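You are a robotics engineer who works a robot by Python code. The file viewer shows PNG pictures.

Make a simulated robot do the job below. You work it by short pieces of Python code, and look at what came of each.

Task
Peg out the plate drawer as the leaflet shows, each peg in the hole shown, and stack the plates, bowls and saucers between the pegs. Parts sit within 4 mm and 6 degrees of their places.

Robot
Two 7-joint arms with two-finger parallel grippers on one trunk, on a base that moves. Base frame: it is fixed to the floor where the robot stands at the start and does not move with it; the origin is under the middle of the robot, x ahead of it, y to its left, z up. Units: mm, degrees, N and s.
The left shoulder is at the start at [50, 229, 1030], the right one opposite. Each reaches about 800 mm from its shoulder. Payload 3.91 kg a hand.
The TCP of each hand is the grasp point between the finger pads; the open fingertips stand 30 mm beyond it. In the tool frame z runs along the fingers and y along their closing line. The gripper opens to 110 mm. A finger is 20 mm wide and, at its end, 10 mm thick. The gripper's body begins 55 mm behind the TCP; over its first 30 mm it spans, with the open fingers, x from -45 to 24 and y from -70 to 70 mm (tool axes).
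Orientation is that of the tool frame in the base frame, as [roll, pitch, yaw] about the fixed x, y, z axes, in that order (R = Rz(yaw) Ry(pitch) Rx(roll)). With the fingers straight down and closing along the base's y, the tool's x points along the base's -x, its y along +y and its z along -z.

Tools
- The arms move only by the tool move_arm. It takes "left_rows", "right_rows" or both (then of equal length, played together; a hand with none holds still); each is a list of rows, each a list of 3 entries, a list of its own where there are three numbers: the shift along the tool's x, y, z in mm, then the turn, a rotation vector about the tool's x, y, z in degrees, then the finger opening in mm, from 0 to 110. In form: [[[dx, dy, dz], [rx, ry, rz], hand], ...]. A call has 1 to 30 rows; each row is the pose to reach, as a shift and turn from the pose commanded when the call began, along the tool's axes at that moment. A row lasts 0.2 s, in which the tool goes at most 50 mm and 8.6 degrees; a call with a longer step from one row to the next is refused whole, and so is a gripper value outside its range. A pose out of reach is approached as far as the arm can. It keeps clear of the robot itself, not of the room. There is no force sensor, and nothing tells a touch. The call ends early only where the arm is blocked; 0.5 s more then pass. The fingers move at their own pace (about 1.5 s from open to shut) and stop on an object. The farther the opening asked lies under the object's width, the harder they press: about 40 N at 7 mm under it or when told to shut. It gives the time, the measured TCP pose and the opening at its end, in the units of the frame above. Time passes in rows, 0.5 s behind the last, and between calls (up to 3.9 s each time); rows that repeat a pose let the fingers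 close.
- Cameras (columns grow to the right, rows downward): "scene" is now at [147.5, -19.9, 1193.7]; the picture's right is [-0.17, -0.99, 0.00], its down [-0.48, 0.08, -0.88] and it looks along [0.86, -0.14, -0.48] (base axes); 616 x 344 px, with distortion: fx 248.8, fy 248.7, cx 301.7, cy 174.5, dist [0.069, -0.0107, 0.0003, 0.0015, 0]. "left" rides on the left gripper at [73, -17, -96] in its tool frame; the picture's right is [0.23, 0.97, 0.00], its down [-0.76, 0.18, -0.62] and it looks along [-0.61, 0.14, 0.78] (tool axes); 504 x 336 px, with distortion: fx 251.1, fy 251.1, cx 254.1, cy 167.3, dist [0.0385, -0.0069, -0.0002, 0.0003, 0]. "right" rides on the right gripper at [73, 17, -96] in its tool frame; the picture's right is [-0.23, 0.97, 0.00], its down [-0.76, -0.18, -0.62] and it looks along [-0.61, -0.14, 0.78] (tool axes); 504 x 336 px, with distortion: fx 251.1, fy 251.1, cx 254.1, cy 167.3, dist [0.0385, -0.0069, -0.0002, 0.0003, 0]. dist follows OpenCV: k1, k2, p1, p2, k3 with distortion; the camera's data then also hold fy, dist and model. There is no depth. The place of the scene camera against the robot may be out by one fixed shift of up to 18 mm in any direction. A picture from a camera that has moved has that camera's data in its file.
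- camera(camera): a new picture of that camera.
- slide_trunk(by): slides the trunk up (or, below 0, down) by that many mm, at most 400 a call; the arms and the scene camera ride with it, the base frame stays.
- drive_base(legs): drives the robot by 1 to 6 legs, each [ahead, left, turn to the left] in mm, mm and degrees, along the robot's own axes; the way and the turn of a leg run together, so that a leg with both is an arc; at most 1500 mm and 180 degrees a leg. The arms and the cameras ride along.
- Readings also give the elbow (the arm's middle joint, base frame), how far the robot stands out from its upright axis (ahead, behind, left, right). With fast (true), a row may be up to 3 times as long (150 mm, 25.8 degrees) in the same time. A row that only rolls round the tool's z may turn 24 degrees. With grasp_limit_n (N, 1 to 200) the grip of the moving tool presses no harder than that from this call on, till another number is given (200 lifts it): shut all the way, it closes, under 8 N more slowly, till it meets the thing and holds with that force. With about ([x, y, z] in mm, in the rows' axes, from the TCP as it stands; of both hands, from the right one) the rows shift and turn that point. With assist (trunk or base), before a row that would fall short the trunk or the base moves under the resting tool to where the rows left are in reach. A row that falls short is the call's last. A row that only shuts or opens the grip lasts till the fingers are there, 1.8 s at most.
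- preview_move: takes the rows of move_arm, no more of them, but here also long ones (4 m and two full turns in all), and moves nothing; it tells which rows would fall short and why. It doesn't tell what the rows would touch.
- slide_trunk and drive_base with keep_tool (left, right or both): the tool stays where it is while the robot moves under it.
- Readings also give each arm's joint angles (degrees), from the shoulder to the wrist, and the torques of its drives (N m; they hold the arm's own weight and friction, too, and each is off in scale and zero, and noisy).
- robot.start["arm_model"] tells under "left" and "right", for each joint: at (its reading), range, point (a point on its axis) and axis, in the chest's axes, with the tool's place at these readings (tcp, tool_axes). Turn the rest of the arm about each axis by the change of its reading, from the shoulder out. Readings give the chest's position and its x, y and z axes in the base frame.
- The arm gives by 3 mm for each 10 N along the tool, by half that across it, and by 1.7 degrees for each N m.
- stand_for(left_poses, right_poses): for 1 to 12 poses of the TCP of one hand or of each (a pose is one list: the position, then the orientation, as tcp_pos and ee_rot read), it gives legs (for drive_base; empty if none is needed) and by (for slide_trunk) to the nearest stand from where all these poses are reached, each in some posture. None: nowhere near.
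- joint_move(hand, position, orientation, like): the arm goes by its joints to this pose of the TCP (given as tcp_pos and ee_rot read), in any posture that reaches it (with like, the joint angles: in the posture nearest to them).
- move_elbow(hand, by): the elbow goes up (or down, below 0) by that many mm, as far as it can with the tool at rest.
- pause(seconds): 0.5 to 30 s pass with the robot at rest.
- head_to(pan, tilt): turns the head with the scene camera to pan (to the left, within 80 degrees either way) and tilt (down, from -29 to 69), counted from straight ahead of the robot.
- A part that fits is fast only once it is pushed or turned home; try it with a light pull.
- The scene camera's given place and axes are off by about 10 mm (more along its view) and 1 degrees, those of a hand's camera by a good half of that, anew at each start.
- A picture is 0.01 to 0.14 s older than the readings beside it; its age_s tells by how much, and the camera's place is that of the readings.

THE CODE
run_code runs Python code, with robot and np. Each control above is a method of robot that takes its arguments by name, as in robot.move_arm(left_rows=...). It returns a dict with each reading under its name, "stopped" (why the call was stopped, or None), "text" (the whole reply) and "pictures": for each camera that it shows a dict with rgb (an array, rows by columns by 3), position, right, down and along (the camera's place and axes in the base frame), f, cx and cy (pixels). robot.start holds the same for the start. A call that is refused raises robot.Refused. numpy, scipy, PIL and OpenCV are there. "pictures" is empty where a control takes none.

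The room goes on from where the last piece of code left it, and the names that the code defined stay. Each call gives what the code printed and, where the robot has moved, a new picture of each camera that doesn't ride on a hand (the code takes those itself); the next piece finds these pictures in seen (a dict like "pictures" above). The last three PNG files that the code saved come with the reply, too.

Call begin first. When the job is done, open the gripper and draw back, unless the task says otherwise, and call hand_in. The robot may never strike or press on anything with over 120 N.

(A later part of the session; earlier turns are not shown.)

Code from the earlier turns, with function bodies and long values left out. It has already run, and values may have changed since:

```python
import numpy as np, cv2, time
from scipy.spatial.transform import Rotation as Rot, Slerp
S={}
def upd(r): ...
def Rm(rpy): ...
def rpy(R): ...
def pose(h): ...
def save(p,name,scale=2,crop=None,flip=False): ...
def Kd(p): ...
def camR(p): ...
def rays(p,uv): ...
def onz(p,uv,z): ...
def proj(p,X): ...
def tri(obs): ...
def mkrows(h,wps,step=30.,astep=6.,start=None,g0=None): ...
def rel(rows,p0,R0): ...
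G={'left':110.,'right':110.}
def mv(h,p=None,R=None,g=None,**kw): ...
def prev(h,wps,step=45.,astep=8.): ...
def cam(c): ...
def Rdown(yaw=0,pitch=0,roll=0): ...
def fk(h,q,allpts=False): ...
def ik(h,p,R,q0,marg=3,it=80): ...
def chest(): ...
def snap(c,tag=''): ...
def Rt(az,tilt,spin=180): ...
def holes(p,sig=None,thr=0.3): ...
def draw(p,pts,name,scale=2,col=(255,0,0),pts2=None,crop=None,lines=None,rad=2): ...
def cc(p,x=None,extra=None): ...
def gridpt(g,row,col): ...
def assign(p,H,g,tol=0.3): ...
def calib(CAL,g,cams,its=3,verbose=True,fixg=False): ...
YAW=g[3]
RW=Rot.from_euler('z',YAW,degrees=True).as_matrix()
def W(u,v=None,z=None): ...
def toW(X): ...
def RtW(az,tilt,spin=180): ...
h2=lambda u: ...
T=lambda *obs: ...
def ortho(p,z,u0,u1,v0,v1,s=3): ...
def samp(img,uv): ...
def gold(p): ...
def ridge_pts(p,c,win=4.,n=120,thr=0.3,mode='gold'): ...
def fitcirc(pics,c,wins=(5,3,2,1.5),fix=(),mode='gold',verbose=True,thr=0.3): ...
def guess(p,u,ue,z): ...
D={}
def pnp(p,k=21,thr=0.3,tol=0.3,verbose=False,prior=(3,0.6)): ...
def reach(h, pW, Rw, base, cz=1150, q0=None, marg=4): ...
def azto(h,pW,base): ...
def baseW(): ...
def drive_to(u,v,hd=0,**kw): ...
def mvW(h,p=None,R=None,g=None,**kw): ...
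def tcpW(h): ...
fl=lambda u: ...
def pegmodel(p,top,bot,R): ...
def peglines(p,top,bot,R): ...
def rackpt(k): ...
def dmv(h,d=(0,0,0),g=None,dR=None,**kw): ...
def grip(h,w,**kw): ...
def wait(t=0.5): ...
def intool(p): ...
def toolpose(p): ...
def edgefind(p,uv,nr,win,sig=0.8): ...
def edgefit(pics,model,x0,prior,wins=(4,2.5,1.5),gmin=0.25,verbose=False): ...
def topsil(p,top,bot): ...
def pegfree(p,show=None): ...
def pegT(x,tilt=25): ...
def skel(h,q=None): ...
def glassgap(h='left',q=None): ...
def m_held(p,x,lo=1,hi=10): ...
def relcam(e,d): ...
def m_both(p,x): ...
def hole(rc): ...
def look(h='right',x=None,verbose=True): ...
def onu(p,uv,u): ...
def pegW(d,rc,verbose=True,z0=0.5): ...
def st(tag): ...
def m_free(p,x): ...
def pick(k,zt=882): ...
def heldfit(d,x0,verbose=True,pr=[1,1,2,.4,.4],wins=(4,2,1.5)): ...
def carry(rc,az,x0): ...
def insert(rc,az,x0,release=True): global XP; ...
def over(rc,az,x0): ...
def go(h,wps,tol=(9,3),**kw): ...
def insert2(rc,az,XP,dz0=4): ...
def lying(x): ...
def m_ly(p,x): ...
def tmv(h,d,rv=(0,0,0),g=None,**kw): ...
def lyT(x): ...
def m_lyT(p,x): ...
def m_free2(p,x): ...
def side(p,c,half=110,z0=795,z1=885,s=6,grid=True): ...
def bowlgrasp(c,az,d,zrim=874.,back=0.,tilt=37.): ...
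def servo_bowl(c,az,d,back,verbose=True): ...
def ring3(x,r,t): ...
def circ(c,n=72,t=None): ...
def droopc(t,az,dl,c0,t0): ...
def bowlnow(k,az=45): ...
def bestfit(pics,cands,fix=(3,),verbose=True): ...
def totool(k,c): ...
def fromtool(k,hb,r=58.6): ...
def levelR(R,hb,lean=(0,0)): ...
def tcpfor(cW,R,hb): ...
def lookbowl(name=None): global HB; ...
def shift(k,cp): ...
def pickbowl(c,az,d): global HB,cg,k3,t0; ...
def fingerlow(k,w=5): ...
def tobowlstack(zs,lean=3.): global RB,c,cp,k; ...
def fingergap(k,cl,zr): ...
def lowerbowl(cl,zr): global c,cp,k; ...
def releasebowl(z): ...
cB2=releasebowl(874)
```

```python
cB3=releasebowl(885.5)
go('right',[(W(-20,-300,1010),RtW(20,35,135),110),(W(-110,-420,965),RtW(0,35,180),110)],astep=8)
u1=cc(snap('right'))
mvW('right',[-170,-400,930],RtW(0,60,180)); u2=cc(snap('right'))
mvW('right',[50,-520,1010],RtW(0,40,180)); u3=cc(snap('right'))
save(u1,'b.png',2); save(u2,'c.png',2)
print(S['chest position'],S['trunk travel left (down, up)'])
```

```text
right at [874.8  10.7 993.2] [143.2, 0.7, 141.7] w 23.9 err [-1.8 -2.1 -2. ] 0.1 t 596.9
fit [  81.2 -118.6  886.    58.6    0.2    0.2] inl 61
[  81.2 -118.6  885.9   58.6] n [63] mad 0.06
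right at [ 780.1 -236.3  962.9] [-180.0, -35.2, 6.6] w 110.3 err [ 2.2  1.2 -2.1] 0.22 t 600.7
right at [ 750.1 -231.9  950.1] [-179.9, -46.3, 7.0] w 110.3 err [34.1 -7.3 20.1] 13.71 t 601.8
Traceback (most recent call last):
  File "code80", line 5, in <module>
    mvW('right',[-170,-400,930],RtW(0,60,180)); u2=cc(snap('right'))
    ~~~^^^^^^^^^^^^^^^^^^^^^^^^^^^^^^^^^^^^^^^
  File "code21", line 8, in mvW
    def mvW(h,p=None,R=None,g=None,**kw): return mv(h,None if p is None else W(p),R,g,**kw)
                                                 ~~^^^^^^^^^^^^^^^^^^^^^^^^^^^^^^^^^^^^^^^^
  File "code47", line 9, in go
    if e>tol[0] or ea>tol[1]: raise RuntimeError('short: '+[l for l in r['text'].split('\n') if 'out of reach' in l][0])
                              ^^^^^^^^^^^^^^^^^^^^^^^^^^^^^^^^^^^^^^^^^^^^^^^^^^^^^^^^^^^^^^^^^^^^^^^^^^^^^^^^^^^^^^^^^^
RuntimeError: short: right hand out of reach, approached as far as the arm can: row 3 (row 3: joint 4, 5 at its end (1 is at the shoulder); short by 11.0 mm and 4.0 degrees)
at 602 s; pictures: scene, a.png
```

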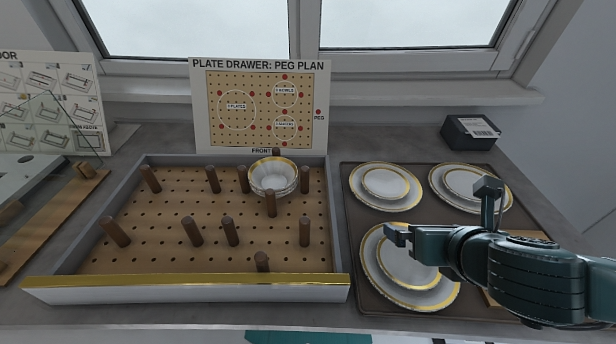

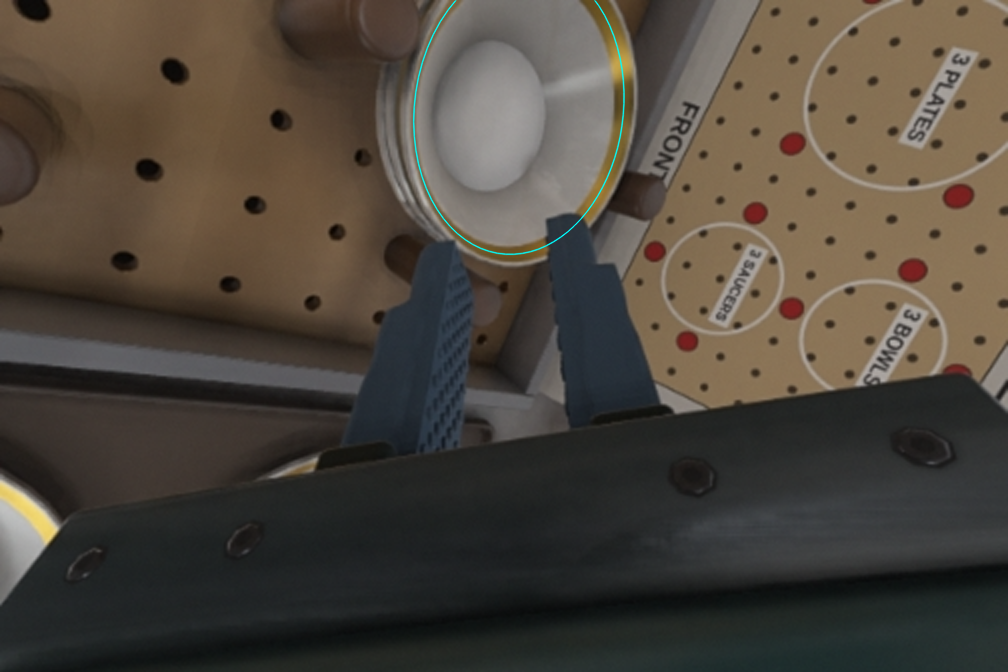

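```python
mvW('right',[-100,-450,1000],RtW(0,30,180)); mvW('right',[50,-520,1010],RtW(0,40,180)); u3=cc(snap('right'))
save(u1,'b.png',2); save(u3,'c.png',2)
print(S['chest position'],S['trunk travel left (down, up)'])
def pairpose(c,phi,Rr,w,lean,zc,spins,extra=0.):
    """c: centre and contact height; phi: direction of the left hand from the centre"""
    out={}
    for h,a,sp in (('left',phi,spins[0]),('right',phi-180,spins[1])):
        o=np.array([np.cos(np.radians(a)),np.sin(np.radians(a)),0]); R=RtW(a+180,lean,sp)
        ct=np.array([-10. if sp==0 else 10.,0,zc])
        out[h]=(W(np.array(c,float)+o*(np.sqrt(Rr**2-w*w/4)+extra))-R@ct,R)
    return out
def ikel(h,p,R,base,cz,q0=(70,50,-80,100,-110,85,0)):
    C=Rot.from_euler('z',YAW+base[2],degrees=True).as_matrix(); c=W(base[0],base[1],cz); best=None
    for j7 in (0,120,-120):
        q,e=ik(h,C.T@(p-c),C.T@R,list(q0[:6])+[j7],2)
        if best is None or e<best[1]-0.3: best=(q,e)
    return best
for name,c,Rr,base,phis in [('sauF',(-120,-417,831),64.5,(-560,-417,0),(90,60,45,135)),('sauB',(105,-423,831),64.5,(-520,-423,0),(90,)),('plateB',(105,-423,823),98,(-520,-423,0),(90,)),('platePut',(0,120,839),98,(-520,0,0),(90,))]:
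    for phi in phis:
        for sp in (0,180):
            P=pairpose(c,phi,Rr,24,3,24,(sp,sp))
            print(name,phi,sp,[(h[0],ikel(h,*P[h],base,1150)[0].round().astype(int).tolist(),round(ikel(h,*P[h],base,1150)[1],1)) for h in P])
```

```text
right at [ 792.9 -266.7 1000. ] [179.9, -29.6, 6.8] w 110.3 err [ 1.5 -0.6  0. ] 0.42 t 602.9
right at [ 946.4 -317.9 1010.1] [180.0, -40.0, 6.3] w 110.3 err [-2.1  0.3  0.1] 0.38 t 604.6
[336.4, -67.2, 1191.1] [-411.0, 92.0]
sauF 90 0 [('l', [58, 25, -68, 98, -117, 97, 155], np.float64(0.1)), ('r', [58, 25, -68, 98, -117, 97, 155], np.float64(0.1))]
sauF 90 180 [('l', [70, 28, -84, 98, -107, 86, -21], np.float64(0.0)), ('r', [70, 28, -84, 98, -107, 86, -21], np.float64(0.0))]
sauF 60 0 [('l', [63, 21, -71, 87, -113, 95, 120], np.float64(0.0)), ('r', [71, 29, -88, 107, -109, 85, -162], np.float64(0.0))]
sauF 60 180 [('l', [73, 23, -86, 87, -103, 85, -57], np.float64(0.0)), ('r', [67, 29, -83, 107, -111, 89, 17], np.float64(0.1))]
sauF 45 0 [('l', [65, 18, -72, 80, -112, 94, 103], np.float64(0.0)), ('r', [79, 27, -97, 109, -106, 79, -141], np.float64(0.2))]
sauF 45 180 [('l', [75, 19, -87, 80, -101, 85, -74], np.float64(0.0)), ('r', [66, 27, -83, 109, -113, 91, 35], np.float64(0.0))]
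sauF 135 0 [('l', [79, 27, -97, 109, -106, 79, -141], np.float64(0.2)), ('r', [65, 18, -72, 80, -112, 94, 103], np.float64(0.0))]
sauF 135 180 [('l', [66, 27, -83, 109, -113, 91, 35], np.float64(0.0)), ('r', [75, 19, -87, 80, -101, 85, -74], np.float64(0.0))]
sauB 90 0 [('l', [74, -2, -67, 27, -115, 85, 116], np.float64(0.0)), ('r', [74, -2, -67, 27, -115, 85, 116], np.float64(0.0))]
sauB 90 180 [('l', [77, -1, -81, 27, -101, 82, -63], np.float64(0.0)), ('r', [77, -1, -81, 27, -101, 82, -63], np.float64(0.0))]
plateB 90 0 [('l', [73, 4, -68, 33, -114, 85, 116], np.float64(0.2)), ('r', [73, 4, -68, 33, -114, 85, 116], np.float64(0.2))]
plateB 90 180 [('l', [76, 5, -81, 33, -101, 81, -63], np.float64(0.1)), ('r', [76, 5, -81, 33, -101, 81, -63], np.float64(0.1))]
platePut 90 0 [('l', [63, 40, -66, 84, -109, 91, 129], np.float64(0.0)), ('r', [65, 4, -68, 66, -119, 94, 145], np.float64(0.0))]
platePut 90 180 [('l', [72, 42, -81, 84, -100, 84, -49], np.float64(0.2)), ('r', [74, 7, -83, 66, -105, 85, -31], np.float64(0.2))]
at 605 s; pictures: scene, b.png, c.png
```

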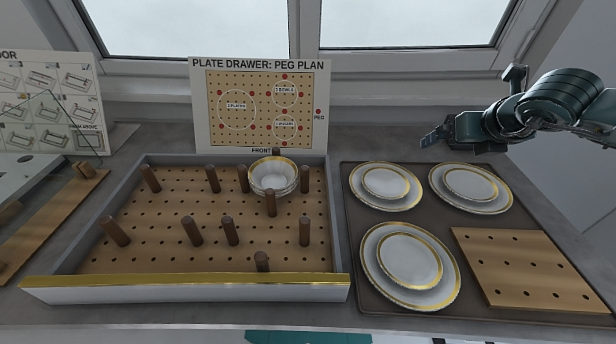

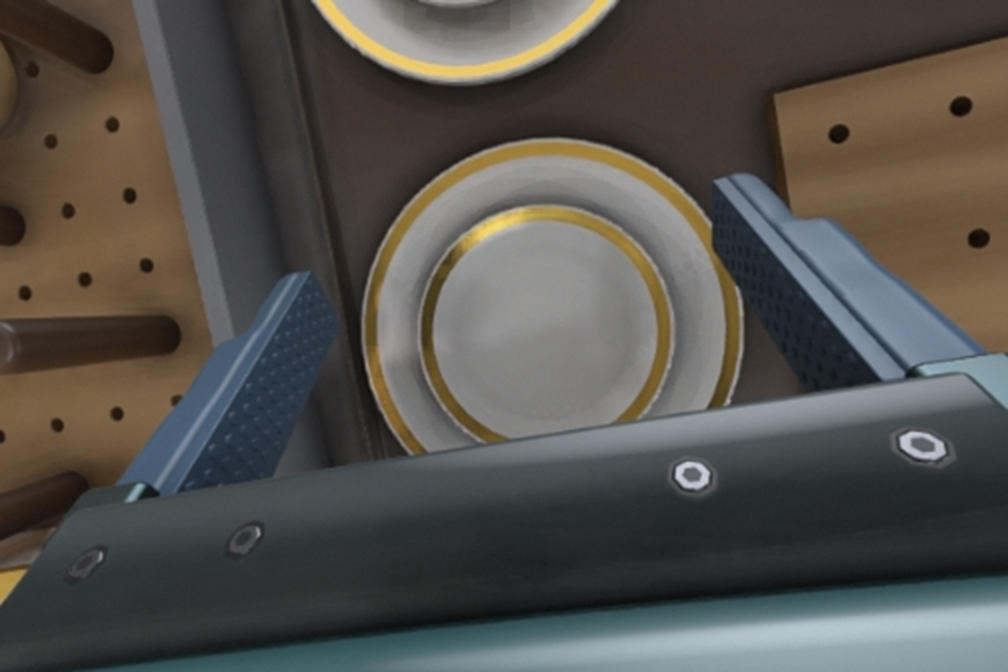

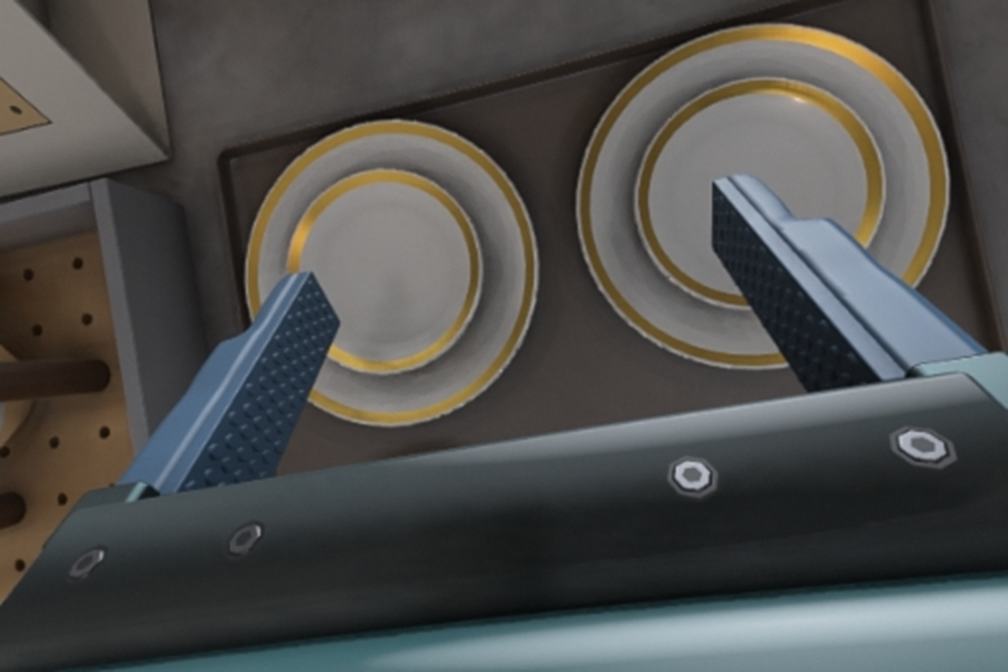

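```python
for k_ in ('sF','pF'): D[k_]=fitcirc([u1],np.r_[D['pF'][:2],(832.5,59.5) if k_=='sF' else (824.7,92)],fix=(2,))
for k_ in ('BL','BR'):
    D['s'+k_]=fitcirc([u3],np.r_[D['p'+k_][:2],832.5,59.5],fix=(2,)); D['p'+k_]=fitcirc([u3],np.r_[D['p'+k_][:2],824.7,92],fix=(2,))
mvW('right',[-90,-470,1050],RtW(20,20,180))
drive_to(-580,-417,0)
upd(robot.slide_trunk(by=-30))
SP_=(0,180)
P=pairpose([-120,-417,980],90,64.5,24,3,24,SP_,extra=60)
wr=[(W(-110,-560,1020),RtW(50,10,180),24),(P['right'][0],P['right'][1],24)]
print(prev('right',wr))
tl=tcpW('left'); print(tl,S['left_joint angles'])
wl=[(W(-130,-150,1150),RtW(0,15,180),24),(W(-120,-230,1060),RtW(0,5,135),24),(P['left'][0],P['left'][1],24)]
print(prev('left',wl))
```

```text
[-120.2 -415.9  832.5   58.9] n [99] mad 0.04
[-120.2 -415.8  824.7   92.1] n [81] mad 0.05
[ 106.9 -423.2  832.5   58.8] n [102] mad 0.04
[ 107.1 -422.8  824.7   92. ] n [106] mad 0.05
[ 102.8 -642.7  832.5   58.8] n [98] mad 0.03
[ 103.1 -643.   824.7   92. ] n [105] mad 0.05
right at [ 803.1 -286.1 1048.7] [179.7, -20.4, 26.6] w 110.3 err [-0.5 -1.3 -1.3] 0.52 t 606.1
base [-580.7 -420.8   -0.1] None
every row is in reach
[-178.2  -16.9 1199.5] [124.4, 79.5, -86.7, 115.4, -93.2, 103.6, 52.5]
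every row is in reach
at 610 s; pictures: scene
```

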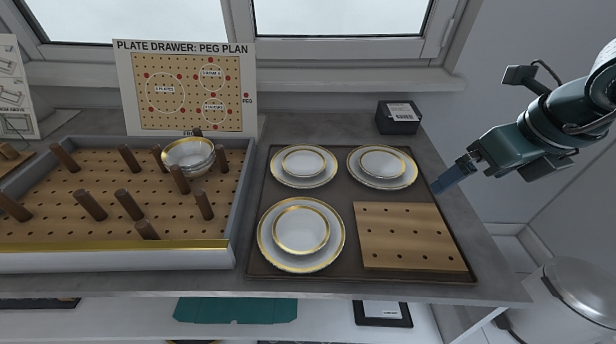

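```python
go('right',wr,astep=8); go('left',wl,astep=8)
print(S['left_joint angles'],S['right_joint angles'],skel('left').round(),skel('right').round())
lib11=r'''
CMD={}
HS=('left','right')
def sync():
    for h in HS: CMD[h]=pose(h)
def rows2(seq):
    return {h+'_rows':rel([(s[h][0],s[h][1],G[h]) for s in seq],*CMD[h]) for h in HS}
def lin2(P,step=10.,astep=3.,start=None):
    st=start or CMD; n=1
    for h in HS: n=max(n,int(np.ceil(max(np.linalg.norm(P[h][0]-st[h][0])/step,np.degrees(Rot.from_matrix(st[h][1].T@P[h][1]).magnitude())/astep))))
    return [{h:(st[h][0]+(P[h][0]-st[h][0])*t,st[h][1]@Rot.from_rotvec(t*Rot.from_matrix(st[h][1].T@P[h][1]).as_rotvec()).as_matrix()) for h in HS} for t in np.arange(1,n+1)/n]
def rigid2(d=(0,0,0),rv=(0,0,0),step=6.,smooth=True,n=None):
    c=(CMD['left'][0]+CMD['right'][0])/2; c=c+np.array([0,0,-24.]); d=RW@np.array(d,float); rv=RW@np.radians(rv)
    L=np.linalg.norm(d)+np.linalg.norm(rv)*110; n=n or int(min(30,max(1,np.ceil(L/step*(1.5 if smooth else 1)))))
    ts=np.arange(1,n+1)/n
    if smooth: ts=ts*ts*(3-2*ts)
    out=[]
    for t in ts:
        Q=Rot.from_rotvec(rv*t).as_matrix(); out.append({h:(c+d*t+Q@(CMD[h][0]-c),Q@CMD[h][1]) for h in HS})
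    return out
def prev2(seq):
    if len(seq)>30: seq=[seq[i] for i in np.linspace(0,len(seq)-1,30).astype(int)]
    return robot.preview_move(**rows2(seq))['text']
def run2(seq,check=True,quiet=False):
    if check:
        t=prev2(seq)
        if 'every row is in reach' not in t or 'short' in t: raise RuntimeError('preview: '+t)
    while seq:
        ch,seq=seq[:30],seq[30:]
        r=upd(robot.move_arm(**rows2(ch))); CMD.update(ch[-1])
        if r['stopped'] or 'out of reach' in r['text']: raise RuntimeError(r['text'])
    if not quiet: rep2()
def force(h):
    """lateral force on the fingertips from the wrist drives (W frame)"""
    c,C=chest(); p,R,pts,axs=fk(h,S[h+'_joint angles'],True); tip=p+R[:,2]*24
    J=np.cross(axs,tip-pts)/1000.; A=(J@C.T@RW)[4:6,:2]; tau=np.array(S[h+'_joint torques'])[4:6]
    return np.linalg.lstsq(A,tau,rcond=None)[0]
def rep2():
    print(' | '.join('%s %s dev %s F %s'%(h[0],tcpW(h).round(1),((pose(h)[0]-CMD[h][0])@RW).round(1),force(h).round(1)) for h in HS),'t',S['time'])
'''
open('lib11.py','w').write(lib11); exec(lib11)
sync()
P1=pairpose([-120,-417,980],90,64.5,24,3,24,SP_,extra=-5)
s=lin2(P1); print(prev2(s))
s+=[pairpose([-120,-417,980],ph,64.5,24,3,24,SP_,extra=-5) for ph in np.linspace(85,45,9)]; print(prev2(s))
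rep2()
```

```text
right at [ 783.9 -367.9 1001.5] [179.8, -3.2, 96.9] w 24.1 err [ 0.6  1.5 -1.9] 0.35 t 612.5
left at [ 753.5 -102.3 1002.4] [179.9, 2.7, 96.8] w 23.8 err [ 1.5 -0.4 -1. ] 0.34 t 616.3
[100.7, 37.6, -99.2, 100.9, -81.0, 83.4, 152.3] [86.7, 36.9, -81.1, 100.9, -90.0, 94.3, -26.2] [[-530. -192. 1167.]
 [-276.  -18. 1212.]
 [-119. -274. 1193.]
 [-119. -283. 1003.]] [[-529. -650. 1167.]
 [-270. -820. 1155.]
 [-120. -562. 1193.]
 [-120. -551. 1003.]]
every row is in reach
every row is in reach
l [-118.5 -282.9 1002.4] dev [0. 0. 0.] F [0.4 0.5] | r [-119.1 -550.3 1001.6] dev [0. 0. 0.] F [-0.1  0.2] t 616.3
at 616 s; pictures: scene
```

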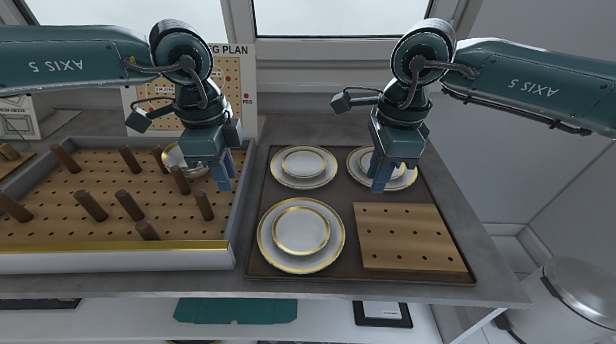

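```python
P1=pairpose([-120,-417,980],90,64.5,24,6,24,SP_,extra=15)
run2(lin2(P1,step=12)); a=cam('scene')
P1=pairpose([-120,-417,980],90,64.5,24,6,24,SP_,extra=0)
run2(lin2(P1,step=4)); b=cam('scene')
save(np.hstack([a['rgb'][10:230,200:410],b['rgb'][10:230,200:410]]),'a.png',3.5)
save(np.vstack([snap('left')['rgb'],snap('right')['rgb']]),'b.png',2)
```

```text
l [-121.2 -326.8 1003.4] dev [-1.2 -0.6  0.6] F [0.6 0.4] | r [-121.8 -507.7 1003.5] dev [-1.8  0.2  0.7] F [-0.3  0.4] t 617.5
l [-119.3 -340.8 1003.9] dev [0.7 0.4 1.1] F [0.1 0.3] | r [-120.1 -493.8 1003.7] dev [-0.1 -0.9  0.9] F [0.  0.5] t 618.7
at 619 s; pictures: scene, a.png, b.png
```

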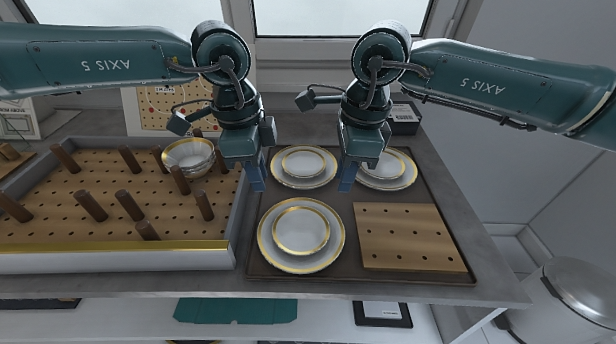

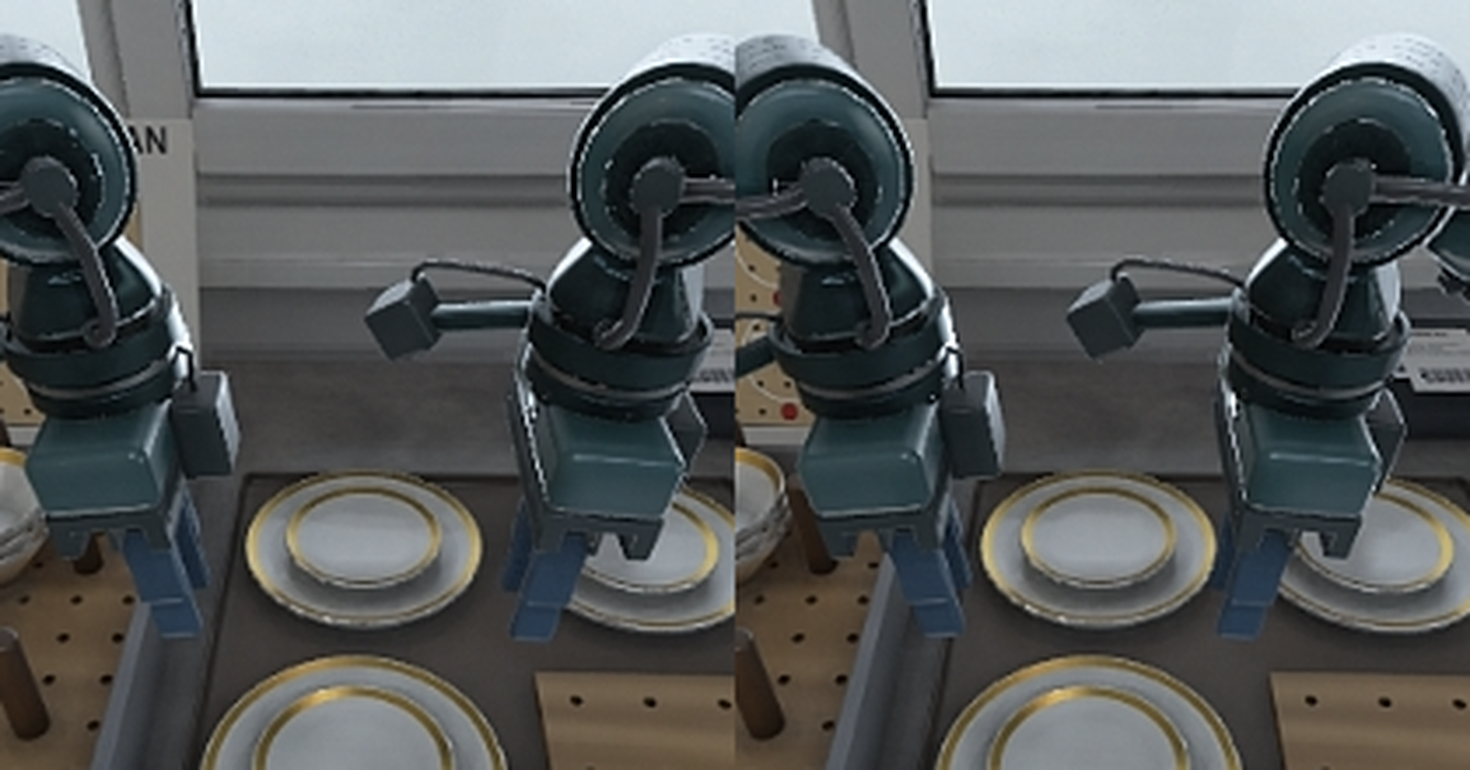

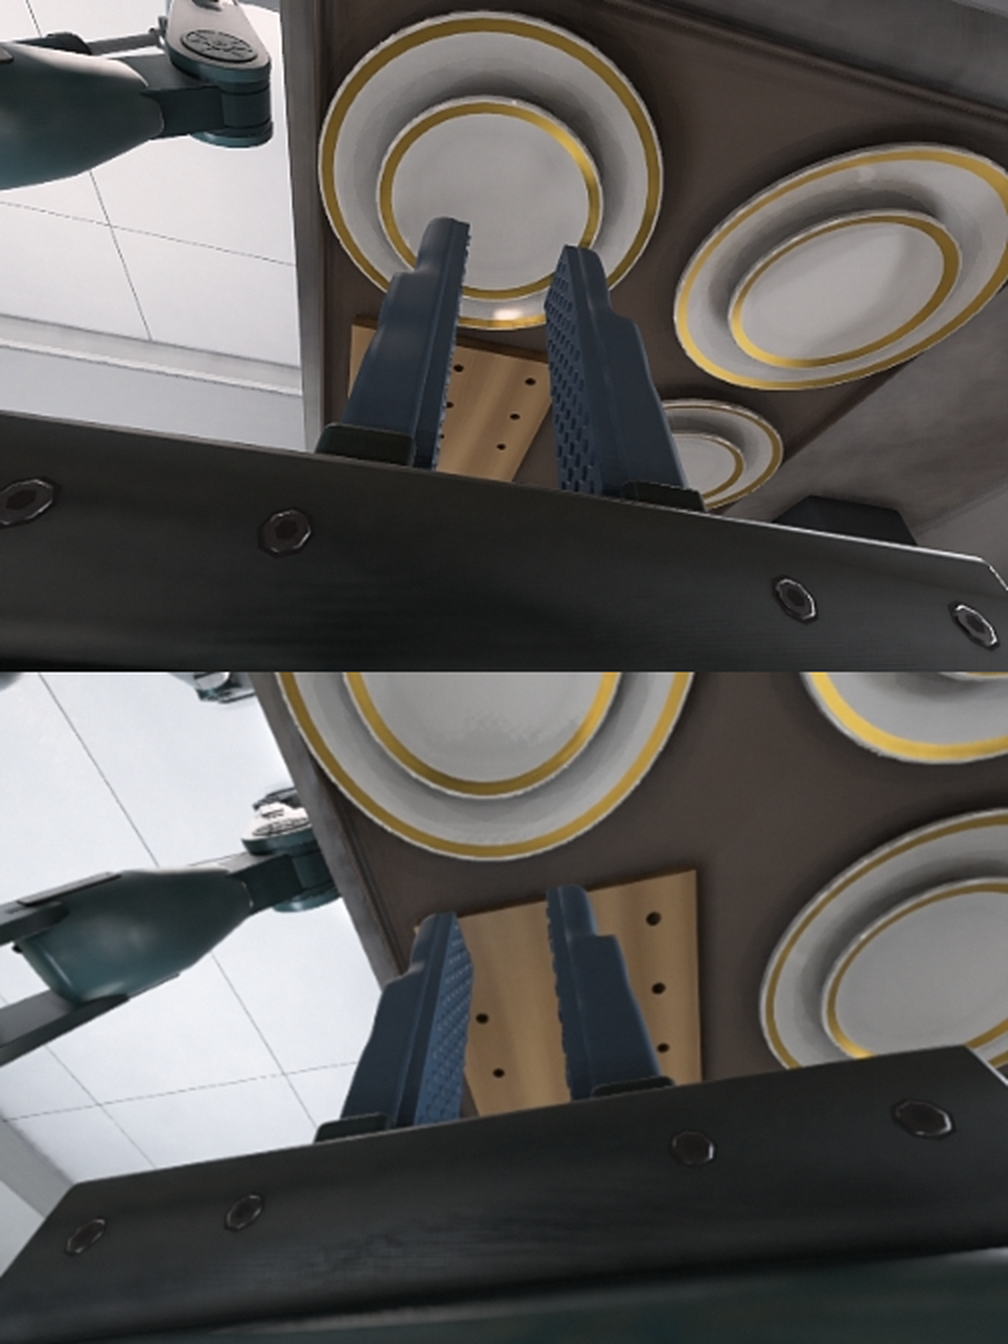

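```python
def gap2():
    a=[pose(h)[0]+pose(h)[1][:,2]*24 for h in HS]; b=[CMD[h][0]+CMD[h][1][:,2]*24 for h in HS]
    return np.linalg.norm(a[0]-a[1]).round(1),np.linalg.norm(b[0]-b[1]).round(1),(a[0][2]-a[1][2]).round(1)
P1=pairpose([-120,-417,980],90,64.5,24,6,24,SP_,extra=-6)
run2(lin2(P1,step=3)); print(gap2())
for i in range(3):
    run2(rigid2(rv=(0,0,-15))); print(gap2(),S['left_joint angles'],S['right_joint angles'])
run2(rigid2(d=(60,0,0))); print(gap2())
run2(rigid2(d=(-60,0,0),rv=(0,0,45))); print(gap2())
```

```text
l [-120.  -346.2 1003. ] dev [-0.   1.   0.2] F [0.3 0.4] | r [-120.2 -487.  1004. ] dev [-0.2 -0.2  1.2] F [-0.3  0.2] t 619.3
(np.float64(135.9), np.float64(134.6), np.float64(-1.0))
l [-103.5 -350.3 1004.2] dev [-1.6 -0.8  1.4] F [-0.   0.6] | r [-138.4 -484.5 1003.5] dev [-0.4 -0.   0.7] F [0.2 0.3] t 621.2
(np.float64(133.6), np.float64(134.6), np.float64(0.7)) [97.9, 26.8, -95.8, 91.5, -79.0, 83.0, 138.8] [86.3, 28.9, -80.7, 102.3, -91.2, 92.2, -1.9]
l [ -86.  -357.2 1005.1] dev [-0.9 -0.7  2.3] F [0.4 0.5] | r [-154.9 -477.5 1004.6] dev [-0.  -0.   1.8] F [0.2 0.4] t 623.1
(np.float64(133.7), np.float64(134.6), np.float64(0.5)) [96.7, 23.4, -94.8, 84.9, -78.5, 85.4, 120.5] [86.3, 28.7, -80.9, 106.5, -92.7, 92.4, 17.4]
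l [ -71.7 -367.5 1005.1] dev [-1.   0.1  2.3] F [-0.3  0.8] | r [-169.6 -468.1 1004.1] dev [-0.3 -1.7  1.3] F [0.4 0.3] t 625.0
(np.float64(135.3), np.float64(134.6), np.float64(1.0)) [95.9, 19.1, -93.9, 77.5, -78.0, 88.0, 102.8] [86.4, 27.2, -81.1, 109.4, -94.1, 93.1, 36.5]
l [ -11.4 -367.8 1005.5] dev [-0.8 -0.1  2.7] F [-0.3  0.7] | r [-109.6 -466.6 1005. ] dev [-0.3 -0.2  2.2] F [0.5 0.4] t 628.3
(np.float64(134.3), np.float64(134.6), np.float64(0.5))
l [-120.3 -346.4 1004.7] dev [-0.3  0.7  1.9] F [0.2 0.3] | r [-119.5 -486.5 1002.9] dev [0.5 0.3 0.1] F [-0.5  0.4] t 634.3
(np.float64(134.9), np.float64(134.6), np.float64(1.8))
at 634 s; pictures: scene
```

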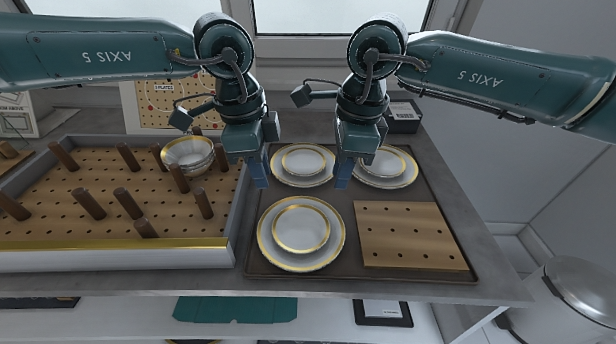

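```python
def both():
    return {h:cc(snap(h)) for h in HS}
def tips(K):
    """contact-side tip edge of each hand, mean of camera and TCP readings"""
    out={}
    for h,sp in zip(HS,SP_):
        t,R=toolpose(K[h]); t=(t+pose(h)[0])/2; s=-10. if sp==0 else 10.
        out[h]=(toW(t+R@np.array([s,0,30])),toW(t+R@np.array([-s,0,30])))
    return out
def show2(K,cs,name='a.png'):
    save(np.vstack([draw(K[h],None,None,2,lines=[proj(K[h],circ(c)) for c in cs[h]])[:520] for h in HS]),name,1)
def relfit(K,c0,verbose=True):
    """dish centre as seen by each camera, shifted to the mean-of-readings frame"""
    out={}
    for h in HS:
        c=fitcirc([K[h]],c0,fix=(2,3),wins=(5,3,1.5),verbose=False); out[h]=c
    if verbose: print({h:out[h][:2].round(1) for h in HS})
    return out
cS=np.array([*D['sF'][:2],832.5,58.9]); ZC=26.
P1=pairpose([*cS[:2],880],90,64.5,24,6,ZC,SP_,extra=5); run2(lin2(P1,step=20))
P1=pairpose([*cS[:2],843],90,64.5,24,6,ZC,SP_,extra=5); run2(lin2(P1,step=8))
K=both(); cs=relfit(K,cS); print(tips(K)); show2(K,{h:[cs[h]] for h in HS})
```

```text
l [-121.9 -334.7  903.6] dev [-1.7  0.2 -1.2] F [0.  0.4] | r [-120.1 -497.9  906.4] dev [ 0.1 -1.   1.6] F [-0.5  0.2] t 636.4
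l [-121.4 -335.5  867.4] dev [-1.2 -0.7 -0.4] F [0.9 0.4] | r [-119.8 -497.6  869.6] dev [ 0.3 -0.7  1.8] F [0.  0.7] t 637.9
{'left': array([-118.9, -415.6]), 'right': array([-119.4, -415.6])}
{'left': (array([-121. , -349.1,  838.9]), array([-120.9, -329.3,  836.7])), 'right': (array([-120.2, -484. ,  841. ]), array([-120.3, -503.9,  839. ]))}
at 638 s; pictures: scene, a.png
```

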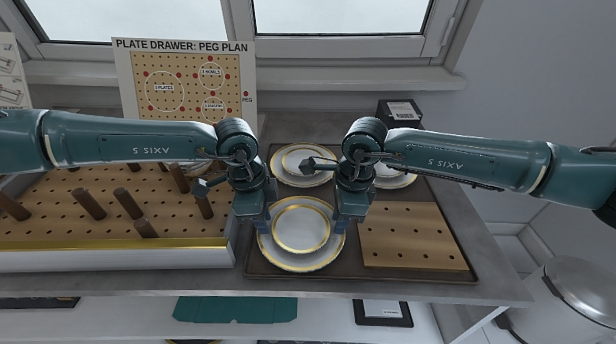

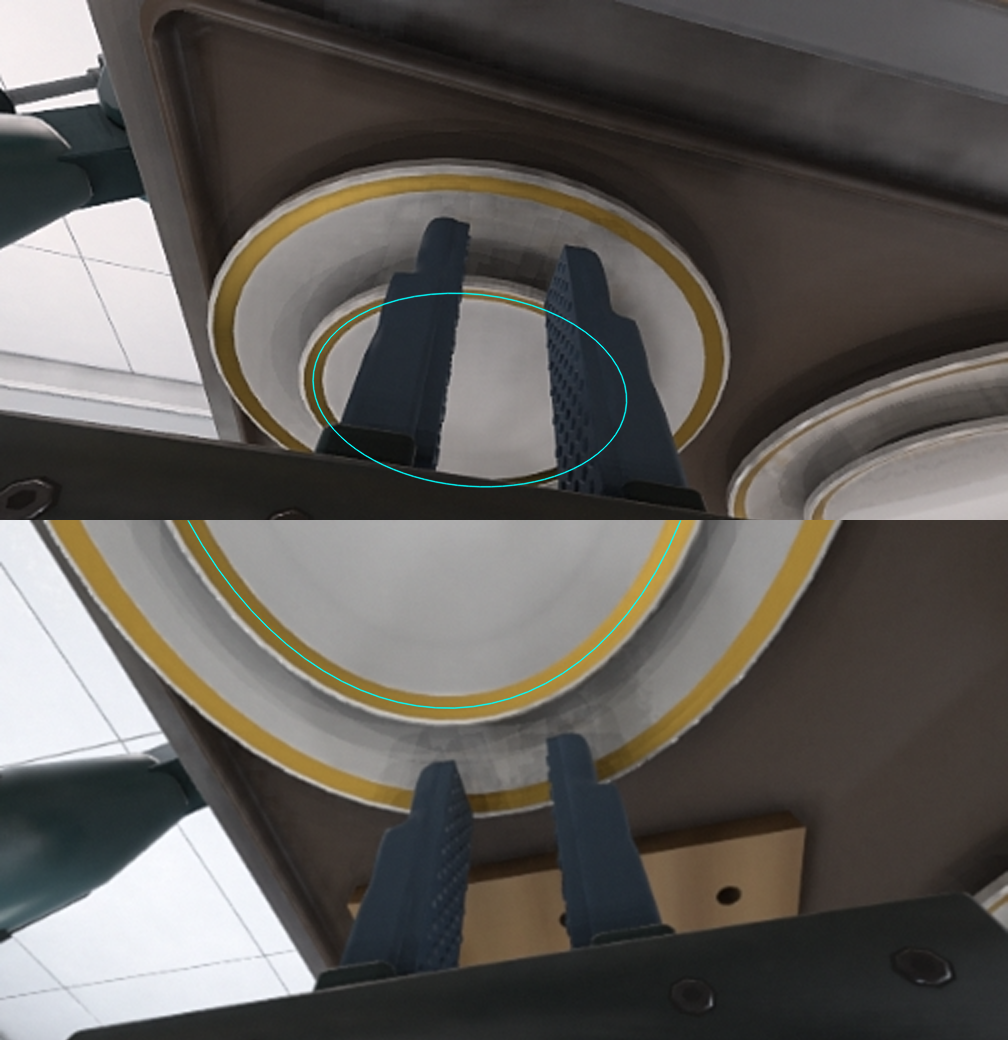

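```python
def relpos(K,c0,verbose=True):
    """tip edge of each hand relative to the dish's gold band centre (W axes), by that hand's own camera"""
    out={};cs={}
    for h,sp in zip(HS,SP_):
        c=fitcirc([K[h]],c0,fix=(3,),wins=(5,3,1.5),verbose=False); cs[h]=c
        t,R=toolpose(K[h]); s=-10. if sp==0 else 10.
        out[h]=toW(t+R@np.array([s,0,30]))-c[:3]
    if verbose: print('rel',{h:out[h].round(1).tolist() for h in HS},'centres',{h:cs[h][:3].round(1).tolist() for h in HS})
    return out,cs
rp,cs=relpos(K,cS); relpos(K,[*cS[:2],824.7,92.])
for mode,c0 in (('in',[*cS[:2],824,88.5]),('out',[*cS[:2],825.5,95.5]),('in',[*cS[:2],831.5,56]),('out',[*cS[:2],833.5,62])):
    print(mode,end=' '); fitcirc([K['left'],K['right'],u1],c0,mode=mode,wins=(2,1))
def shift2(dl,dr,step=3.,**kw):
    run2(lin2({'left':(CMD['left'][0]+RW@np.array(dl,float),CMD['left'][1]),'right':(CMD['right'][0]+RW@np.array(dr,float),CMD['right'][1])},step=step),**kw)
def servo2(c0,rad,z,tol=0.9,its=3,phi=90):
    global K,rp,cs
    o=np.array([np.cos(np.radians(phi)),np.sin(np.radians(phi)),0])
    tg={'left':o*rad+[0,0,z],'right':-o*rad+[0,0,z]}
    for i in range(its):
        e={h:tg[h]-rp[h] for h in HS}
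        if i and max(abs(e[h]).max() for h in HS)<tol: break
        f=1. if i==0 else 0.7
        shift2(f*e['left'],f*e['right'],check=False); K=both(); rp,cs=relpos(K,c0)
servo2(cS,66.5,-2,its=1)
show2(K,{h:[cs[h]] for h in HS})
```

```text
rel {'left': [-1.3, 67.5, 8.0], 'right': [-1.2, -67.9, 8.7]} centres {'left': [-119.3, -416.9, 831.2], 'right': [-119.4, -415.6, 832.5]}
rel {'left': [-1.5, 67.6, 14.9], 'right': [-1.3, -68.0, 15.8]} centres {'left': [-119.2, -417.0, 824.3], 'right': [-119.3, -415.5, 825.4]}
in [-119.3 -415.6  824.5   88.6] n [30, 53] mad 0.14
out [-119.9 -416.   826.4   94.3] n [18, 10, 63] mad 0.16
in [-119.4 -415.3  831.4   55.8] n [31, 59] mad 0.24
out [-120.  -416.   833.1   61.3] n [14, 83] mad 0.13
l [-119.8 -335.5  860.9] dev [-0.9  0.3  3.1] F [0.7 0.2] | r [-120.1 -497.8  859.3] dev [-1.2 -2.2  2.2] F [0.4 0.7] t 639.0
rel {'left': [-1.4, 66.8, -1.7], 'right': [-0.1, -67.3, -2.1]} centres {'left': [-119.1, -415.6, 831.0], 'right': [-120.3, -415.7, 830.9]}
at 639 s; pictures: scene, a.png
```

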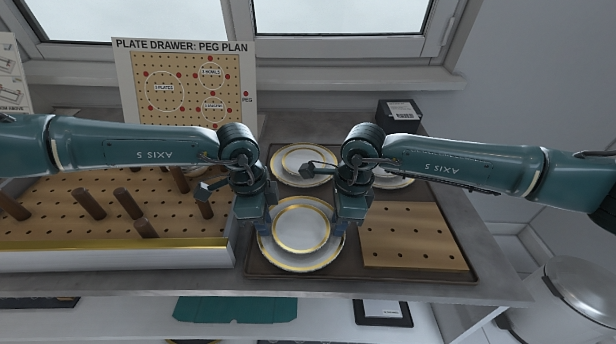

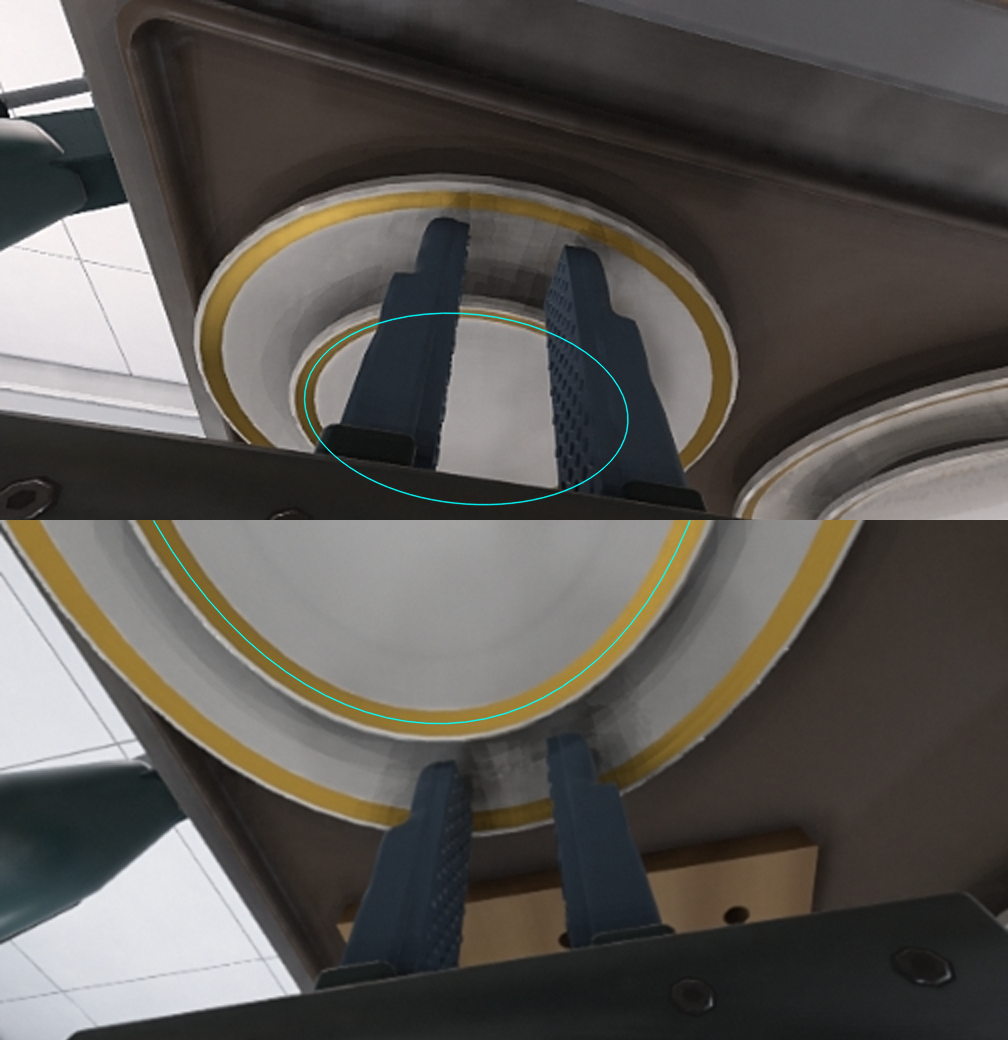

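```python
servo2(cS,64.8,-5.7,its=3)
for i in range(4):
    shift2([0,-1.5,0],[0,1.5,0],step=1,check=False); K=both(); rp,cs=relpos(K,cS)
    F=(abs(force('left')[1])+abs(force('right')[1]))/2
    if F>11: break
show2(K,{h:[cs[h]] for h in HS}); print(S['left_grip_width'],S['right_grip_width'])
```

```text
l [-119.4 -338.9  856.5] dev [-2.  -1.   2.7] F [0.8 0. ] | r [-120.5 -492.4  854.4] dev [-1.7  0.7  0.9] F [0.3 0.5] t 639.7
rel {'left': [0.4, 64.3, -5.3], 'right': [-0.4, -63.5, -5.9]} centres {'left': [-118.7, -416.7, 831.9], 'right': [-121.3, -415.3, 832.3]}
l [-119.3 -338.4  856.3] dev [-1.6 -0.9  2.8] F [0.6 0.3] | r [-119.5 -495.1  855.9] dev [-1.  -1.2  2.2] F [-0.1 -0.3] t 640.2
rel {'left': [0.1, 64.4, -6.4], 'right': [-0.5, -65.2, -5.7]} centres {'left': [-119.2, -416.6, 831.7], 'right': [-119.4, -416.1, 831.0]}
l [-118.7 -339.8  854.8] dev [-1.  -0.8  1.3] F [0.4 0.8] | r [-119.  -493.6  855.2] dev [-0.4 -1.1  1.5] F [-0.1  0.2] t 640.8
rel {'left': [0.1, 62.9, -6.8], 'right': [-0.5, -64.4, -5.8]} centres {'left': [-119.3, -416.8, 832.2], 'right': [-120.6, -416.0, 830.8]}
l [-119.2 -341.1  855.3] dev [-1.5 -0.6  1.8] F [0.3 0.4] | r [-119.4 -491.7  854.9] dev [-0.9 -0.7  1.2] F [0.1 0.5] t 641.5
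rel {'left': [0.2, 62.0, -6.7], 'right': [-0.4, -62.2, -5.8]} centres {'left': [-119.7, -415.9, 831.8], 'right': [-120.4, -415.8, 830.3]}
l [-119.2 -342.1  853.8] dev [-1.5 -0.1  0.3] F [0.1 0.4] | r [-120.4 -490.8  856. ] dev [-1.9 -1.3  2.3] F [-0.1  0.2] t 642.0
rel {'left': [0.1, 61.4, -6.8], 'right': [-0.5, -60.8, -5.8]} centres {'left': [-119.2, -415.8, 833.1], 'right': [-119.4, -415.7, 831.7]}
l [-119.9 -342.4  854.8] dev [-2.2  1.1  1.3] F [ 0.2 -3.1] | r [-120.3 -490.3  856. ] dev [-1.8 -2.3  2.3] F [0.2 4.4] t 642.7
rel {'left': [0.2, 61.3, -6.8], 'right': [-0.5, -60.3, -5.7]} centres {'left': [-120.0, -416.8, 833.2], 'right': [-120.7, -416.4, 832.3]}
23.8 24.1
at 643 s; pictures: scene, a.png
```

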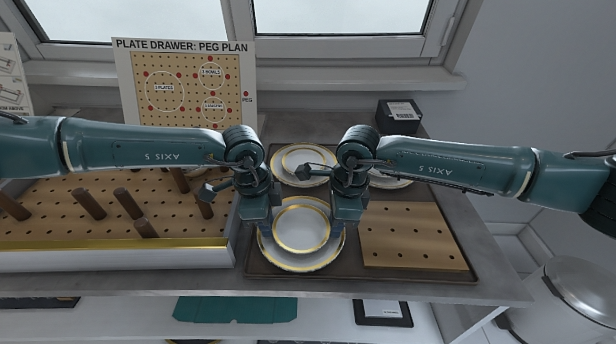

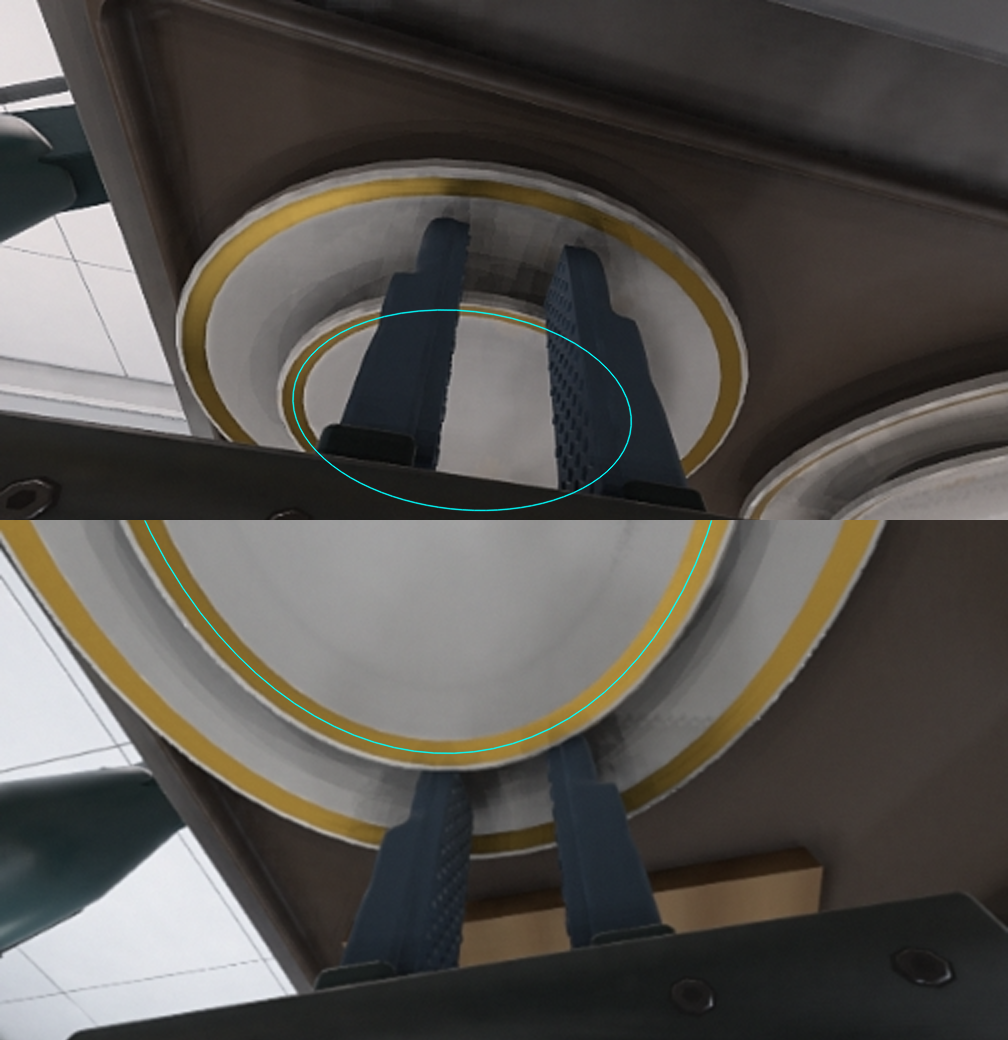

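```python
def sq(phi=90):
    o=np.array([np.cos(np.radians(phi)),np.sin(np.radians(phi))]); return (-force('left')@o+force('right')@o)/2
for i in range(4):
    shift2([0,-1.3,0],[0,1.3,0],step=1,check=False); K=both(); rp,cs=relpos(K,cS); print('squeeze %.1f'%sq())
    if sq()>12.5: break
run2(rigid2(d=(0,0,4),step=1.5),check=False); K=both(); rp,cs=relpos(K,cS+[0,0,4,0]); print('squeeze %.1f'%sq())
wait(8); rep2(); K=both(); rp,cs=relpos(K,cS+[0,0,4,0]); print('squeeze %.1f'%sq())
show2(K,{h:[cs[h]] for h in HS}); print(S['left_grip_width'],S['right_grip_width'])
```

```text
l [-119.8 -342.6  854.8] dev [-2.1  2.2  1.3] F [-0.2 -5. ] | r [-120.3 -490.3  856.1] dev [-1.8 -3.6  2.4] F [0.6 6.6] t 643.2
rel {'left': [0.3, 61.4, -6.6], 'right': [-0.4, -60.3, -5.7]} centres {'left': [-119.5, -418.3, 833.1], 'right': [-121.3, -416.3, 831.8]}
squeeze 5.8
l [-119.8 -342.6  854.8] dev [-2.1  3.5  1.3] F [ 0.1 -6.7] | r [-120.2 -490.7  854.4] dev [-1.7 -5.3  0.7] F [1.  8.2] t 643.7
rel {'left': [0.2, 61.2, -6.9], 'right': [-0.4, -60.2, -5.6]} centres {'left': [-119.2, -416.7, 833.3], 'right': [-121.1, -417.5, 832.2]}
squeeze 7.4
l [-119.5 -342.9  854.9] dev [-1.8  4.5  1.4] F [-0.3 -8.4] | r [-119.9 -490.8  854.4] dev [-1.4 -6.7  0.7] F [ 0.7 10.3] t 644.2
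rel {'left': [0.3, 61.4, -6.6], 'right': [-0.4, -60.3, -5.7]} centres {'left': [-119.8, -417.4, 833.0], 'right': [-119.9, -417.7, 831.2]}
squeeze 9.4
l [-118.1 -341.5  855.5] dev [-0.3  7.2  2. ] F [ -0.5 -12.4] | r [-119.8 -490.7  854.5] dev [-1.3 -7.9  0.8] F [-0.1 13.6] t 644.8
rel {'left': [0.4, 61.6, -6.4], 'right': [-0.5, -60.3, -5.7]} centres {'left': [-119.3, -417.7, 831.7], 'right': [-119.7, -416.4, 831.7]}
squeeze 13.0
l [-118.5 -342.8  857.1] dev [-0.8  5.9 -0.4] F [ -1.5 -11.9] | r [-118.3 -490.5  857.9] dev [ 0.2 -7.8  0.2] F [-0.5 14.1] t 645.9
rel {'left': [0.6, 62.4, -5.4], 'right': [-0.5, -60.5, -6.3]} centres {'left': [-118.1, -417.5, 834.5], 'right': [-119.4, -417.1, 834.3]}
squeeze 13.0
l [-118.5 -342.9  857. ] dev [-0.8  5.8 -0.5] F [ -1.4 -11.9] | r [-118.2 -490.7  857.9] dev [ 0.3 -7.9  0.2] F [-0.3 14.1] t 653.9
rel {'left': [0.5, 62.2, -5.6], 'right': [-0.5, -60.5, -6.3]} centres {'left': [-118.0, -417.5, 834.7], 'right': [-119.4, -417.2, 834.3]}
squeeze 13.0
23.8 24.1
at 654 s; pictures: scene, a.png
```

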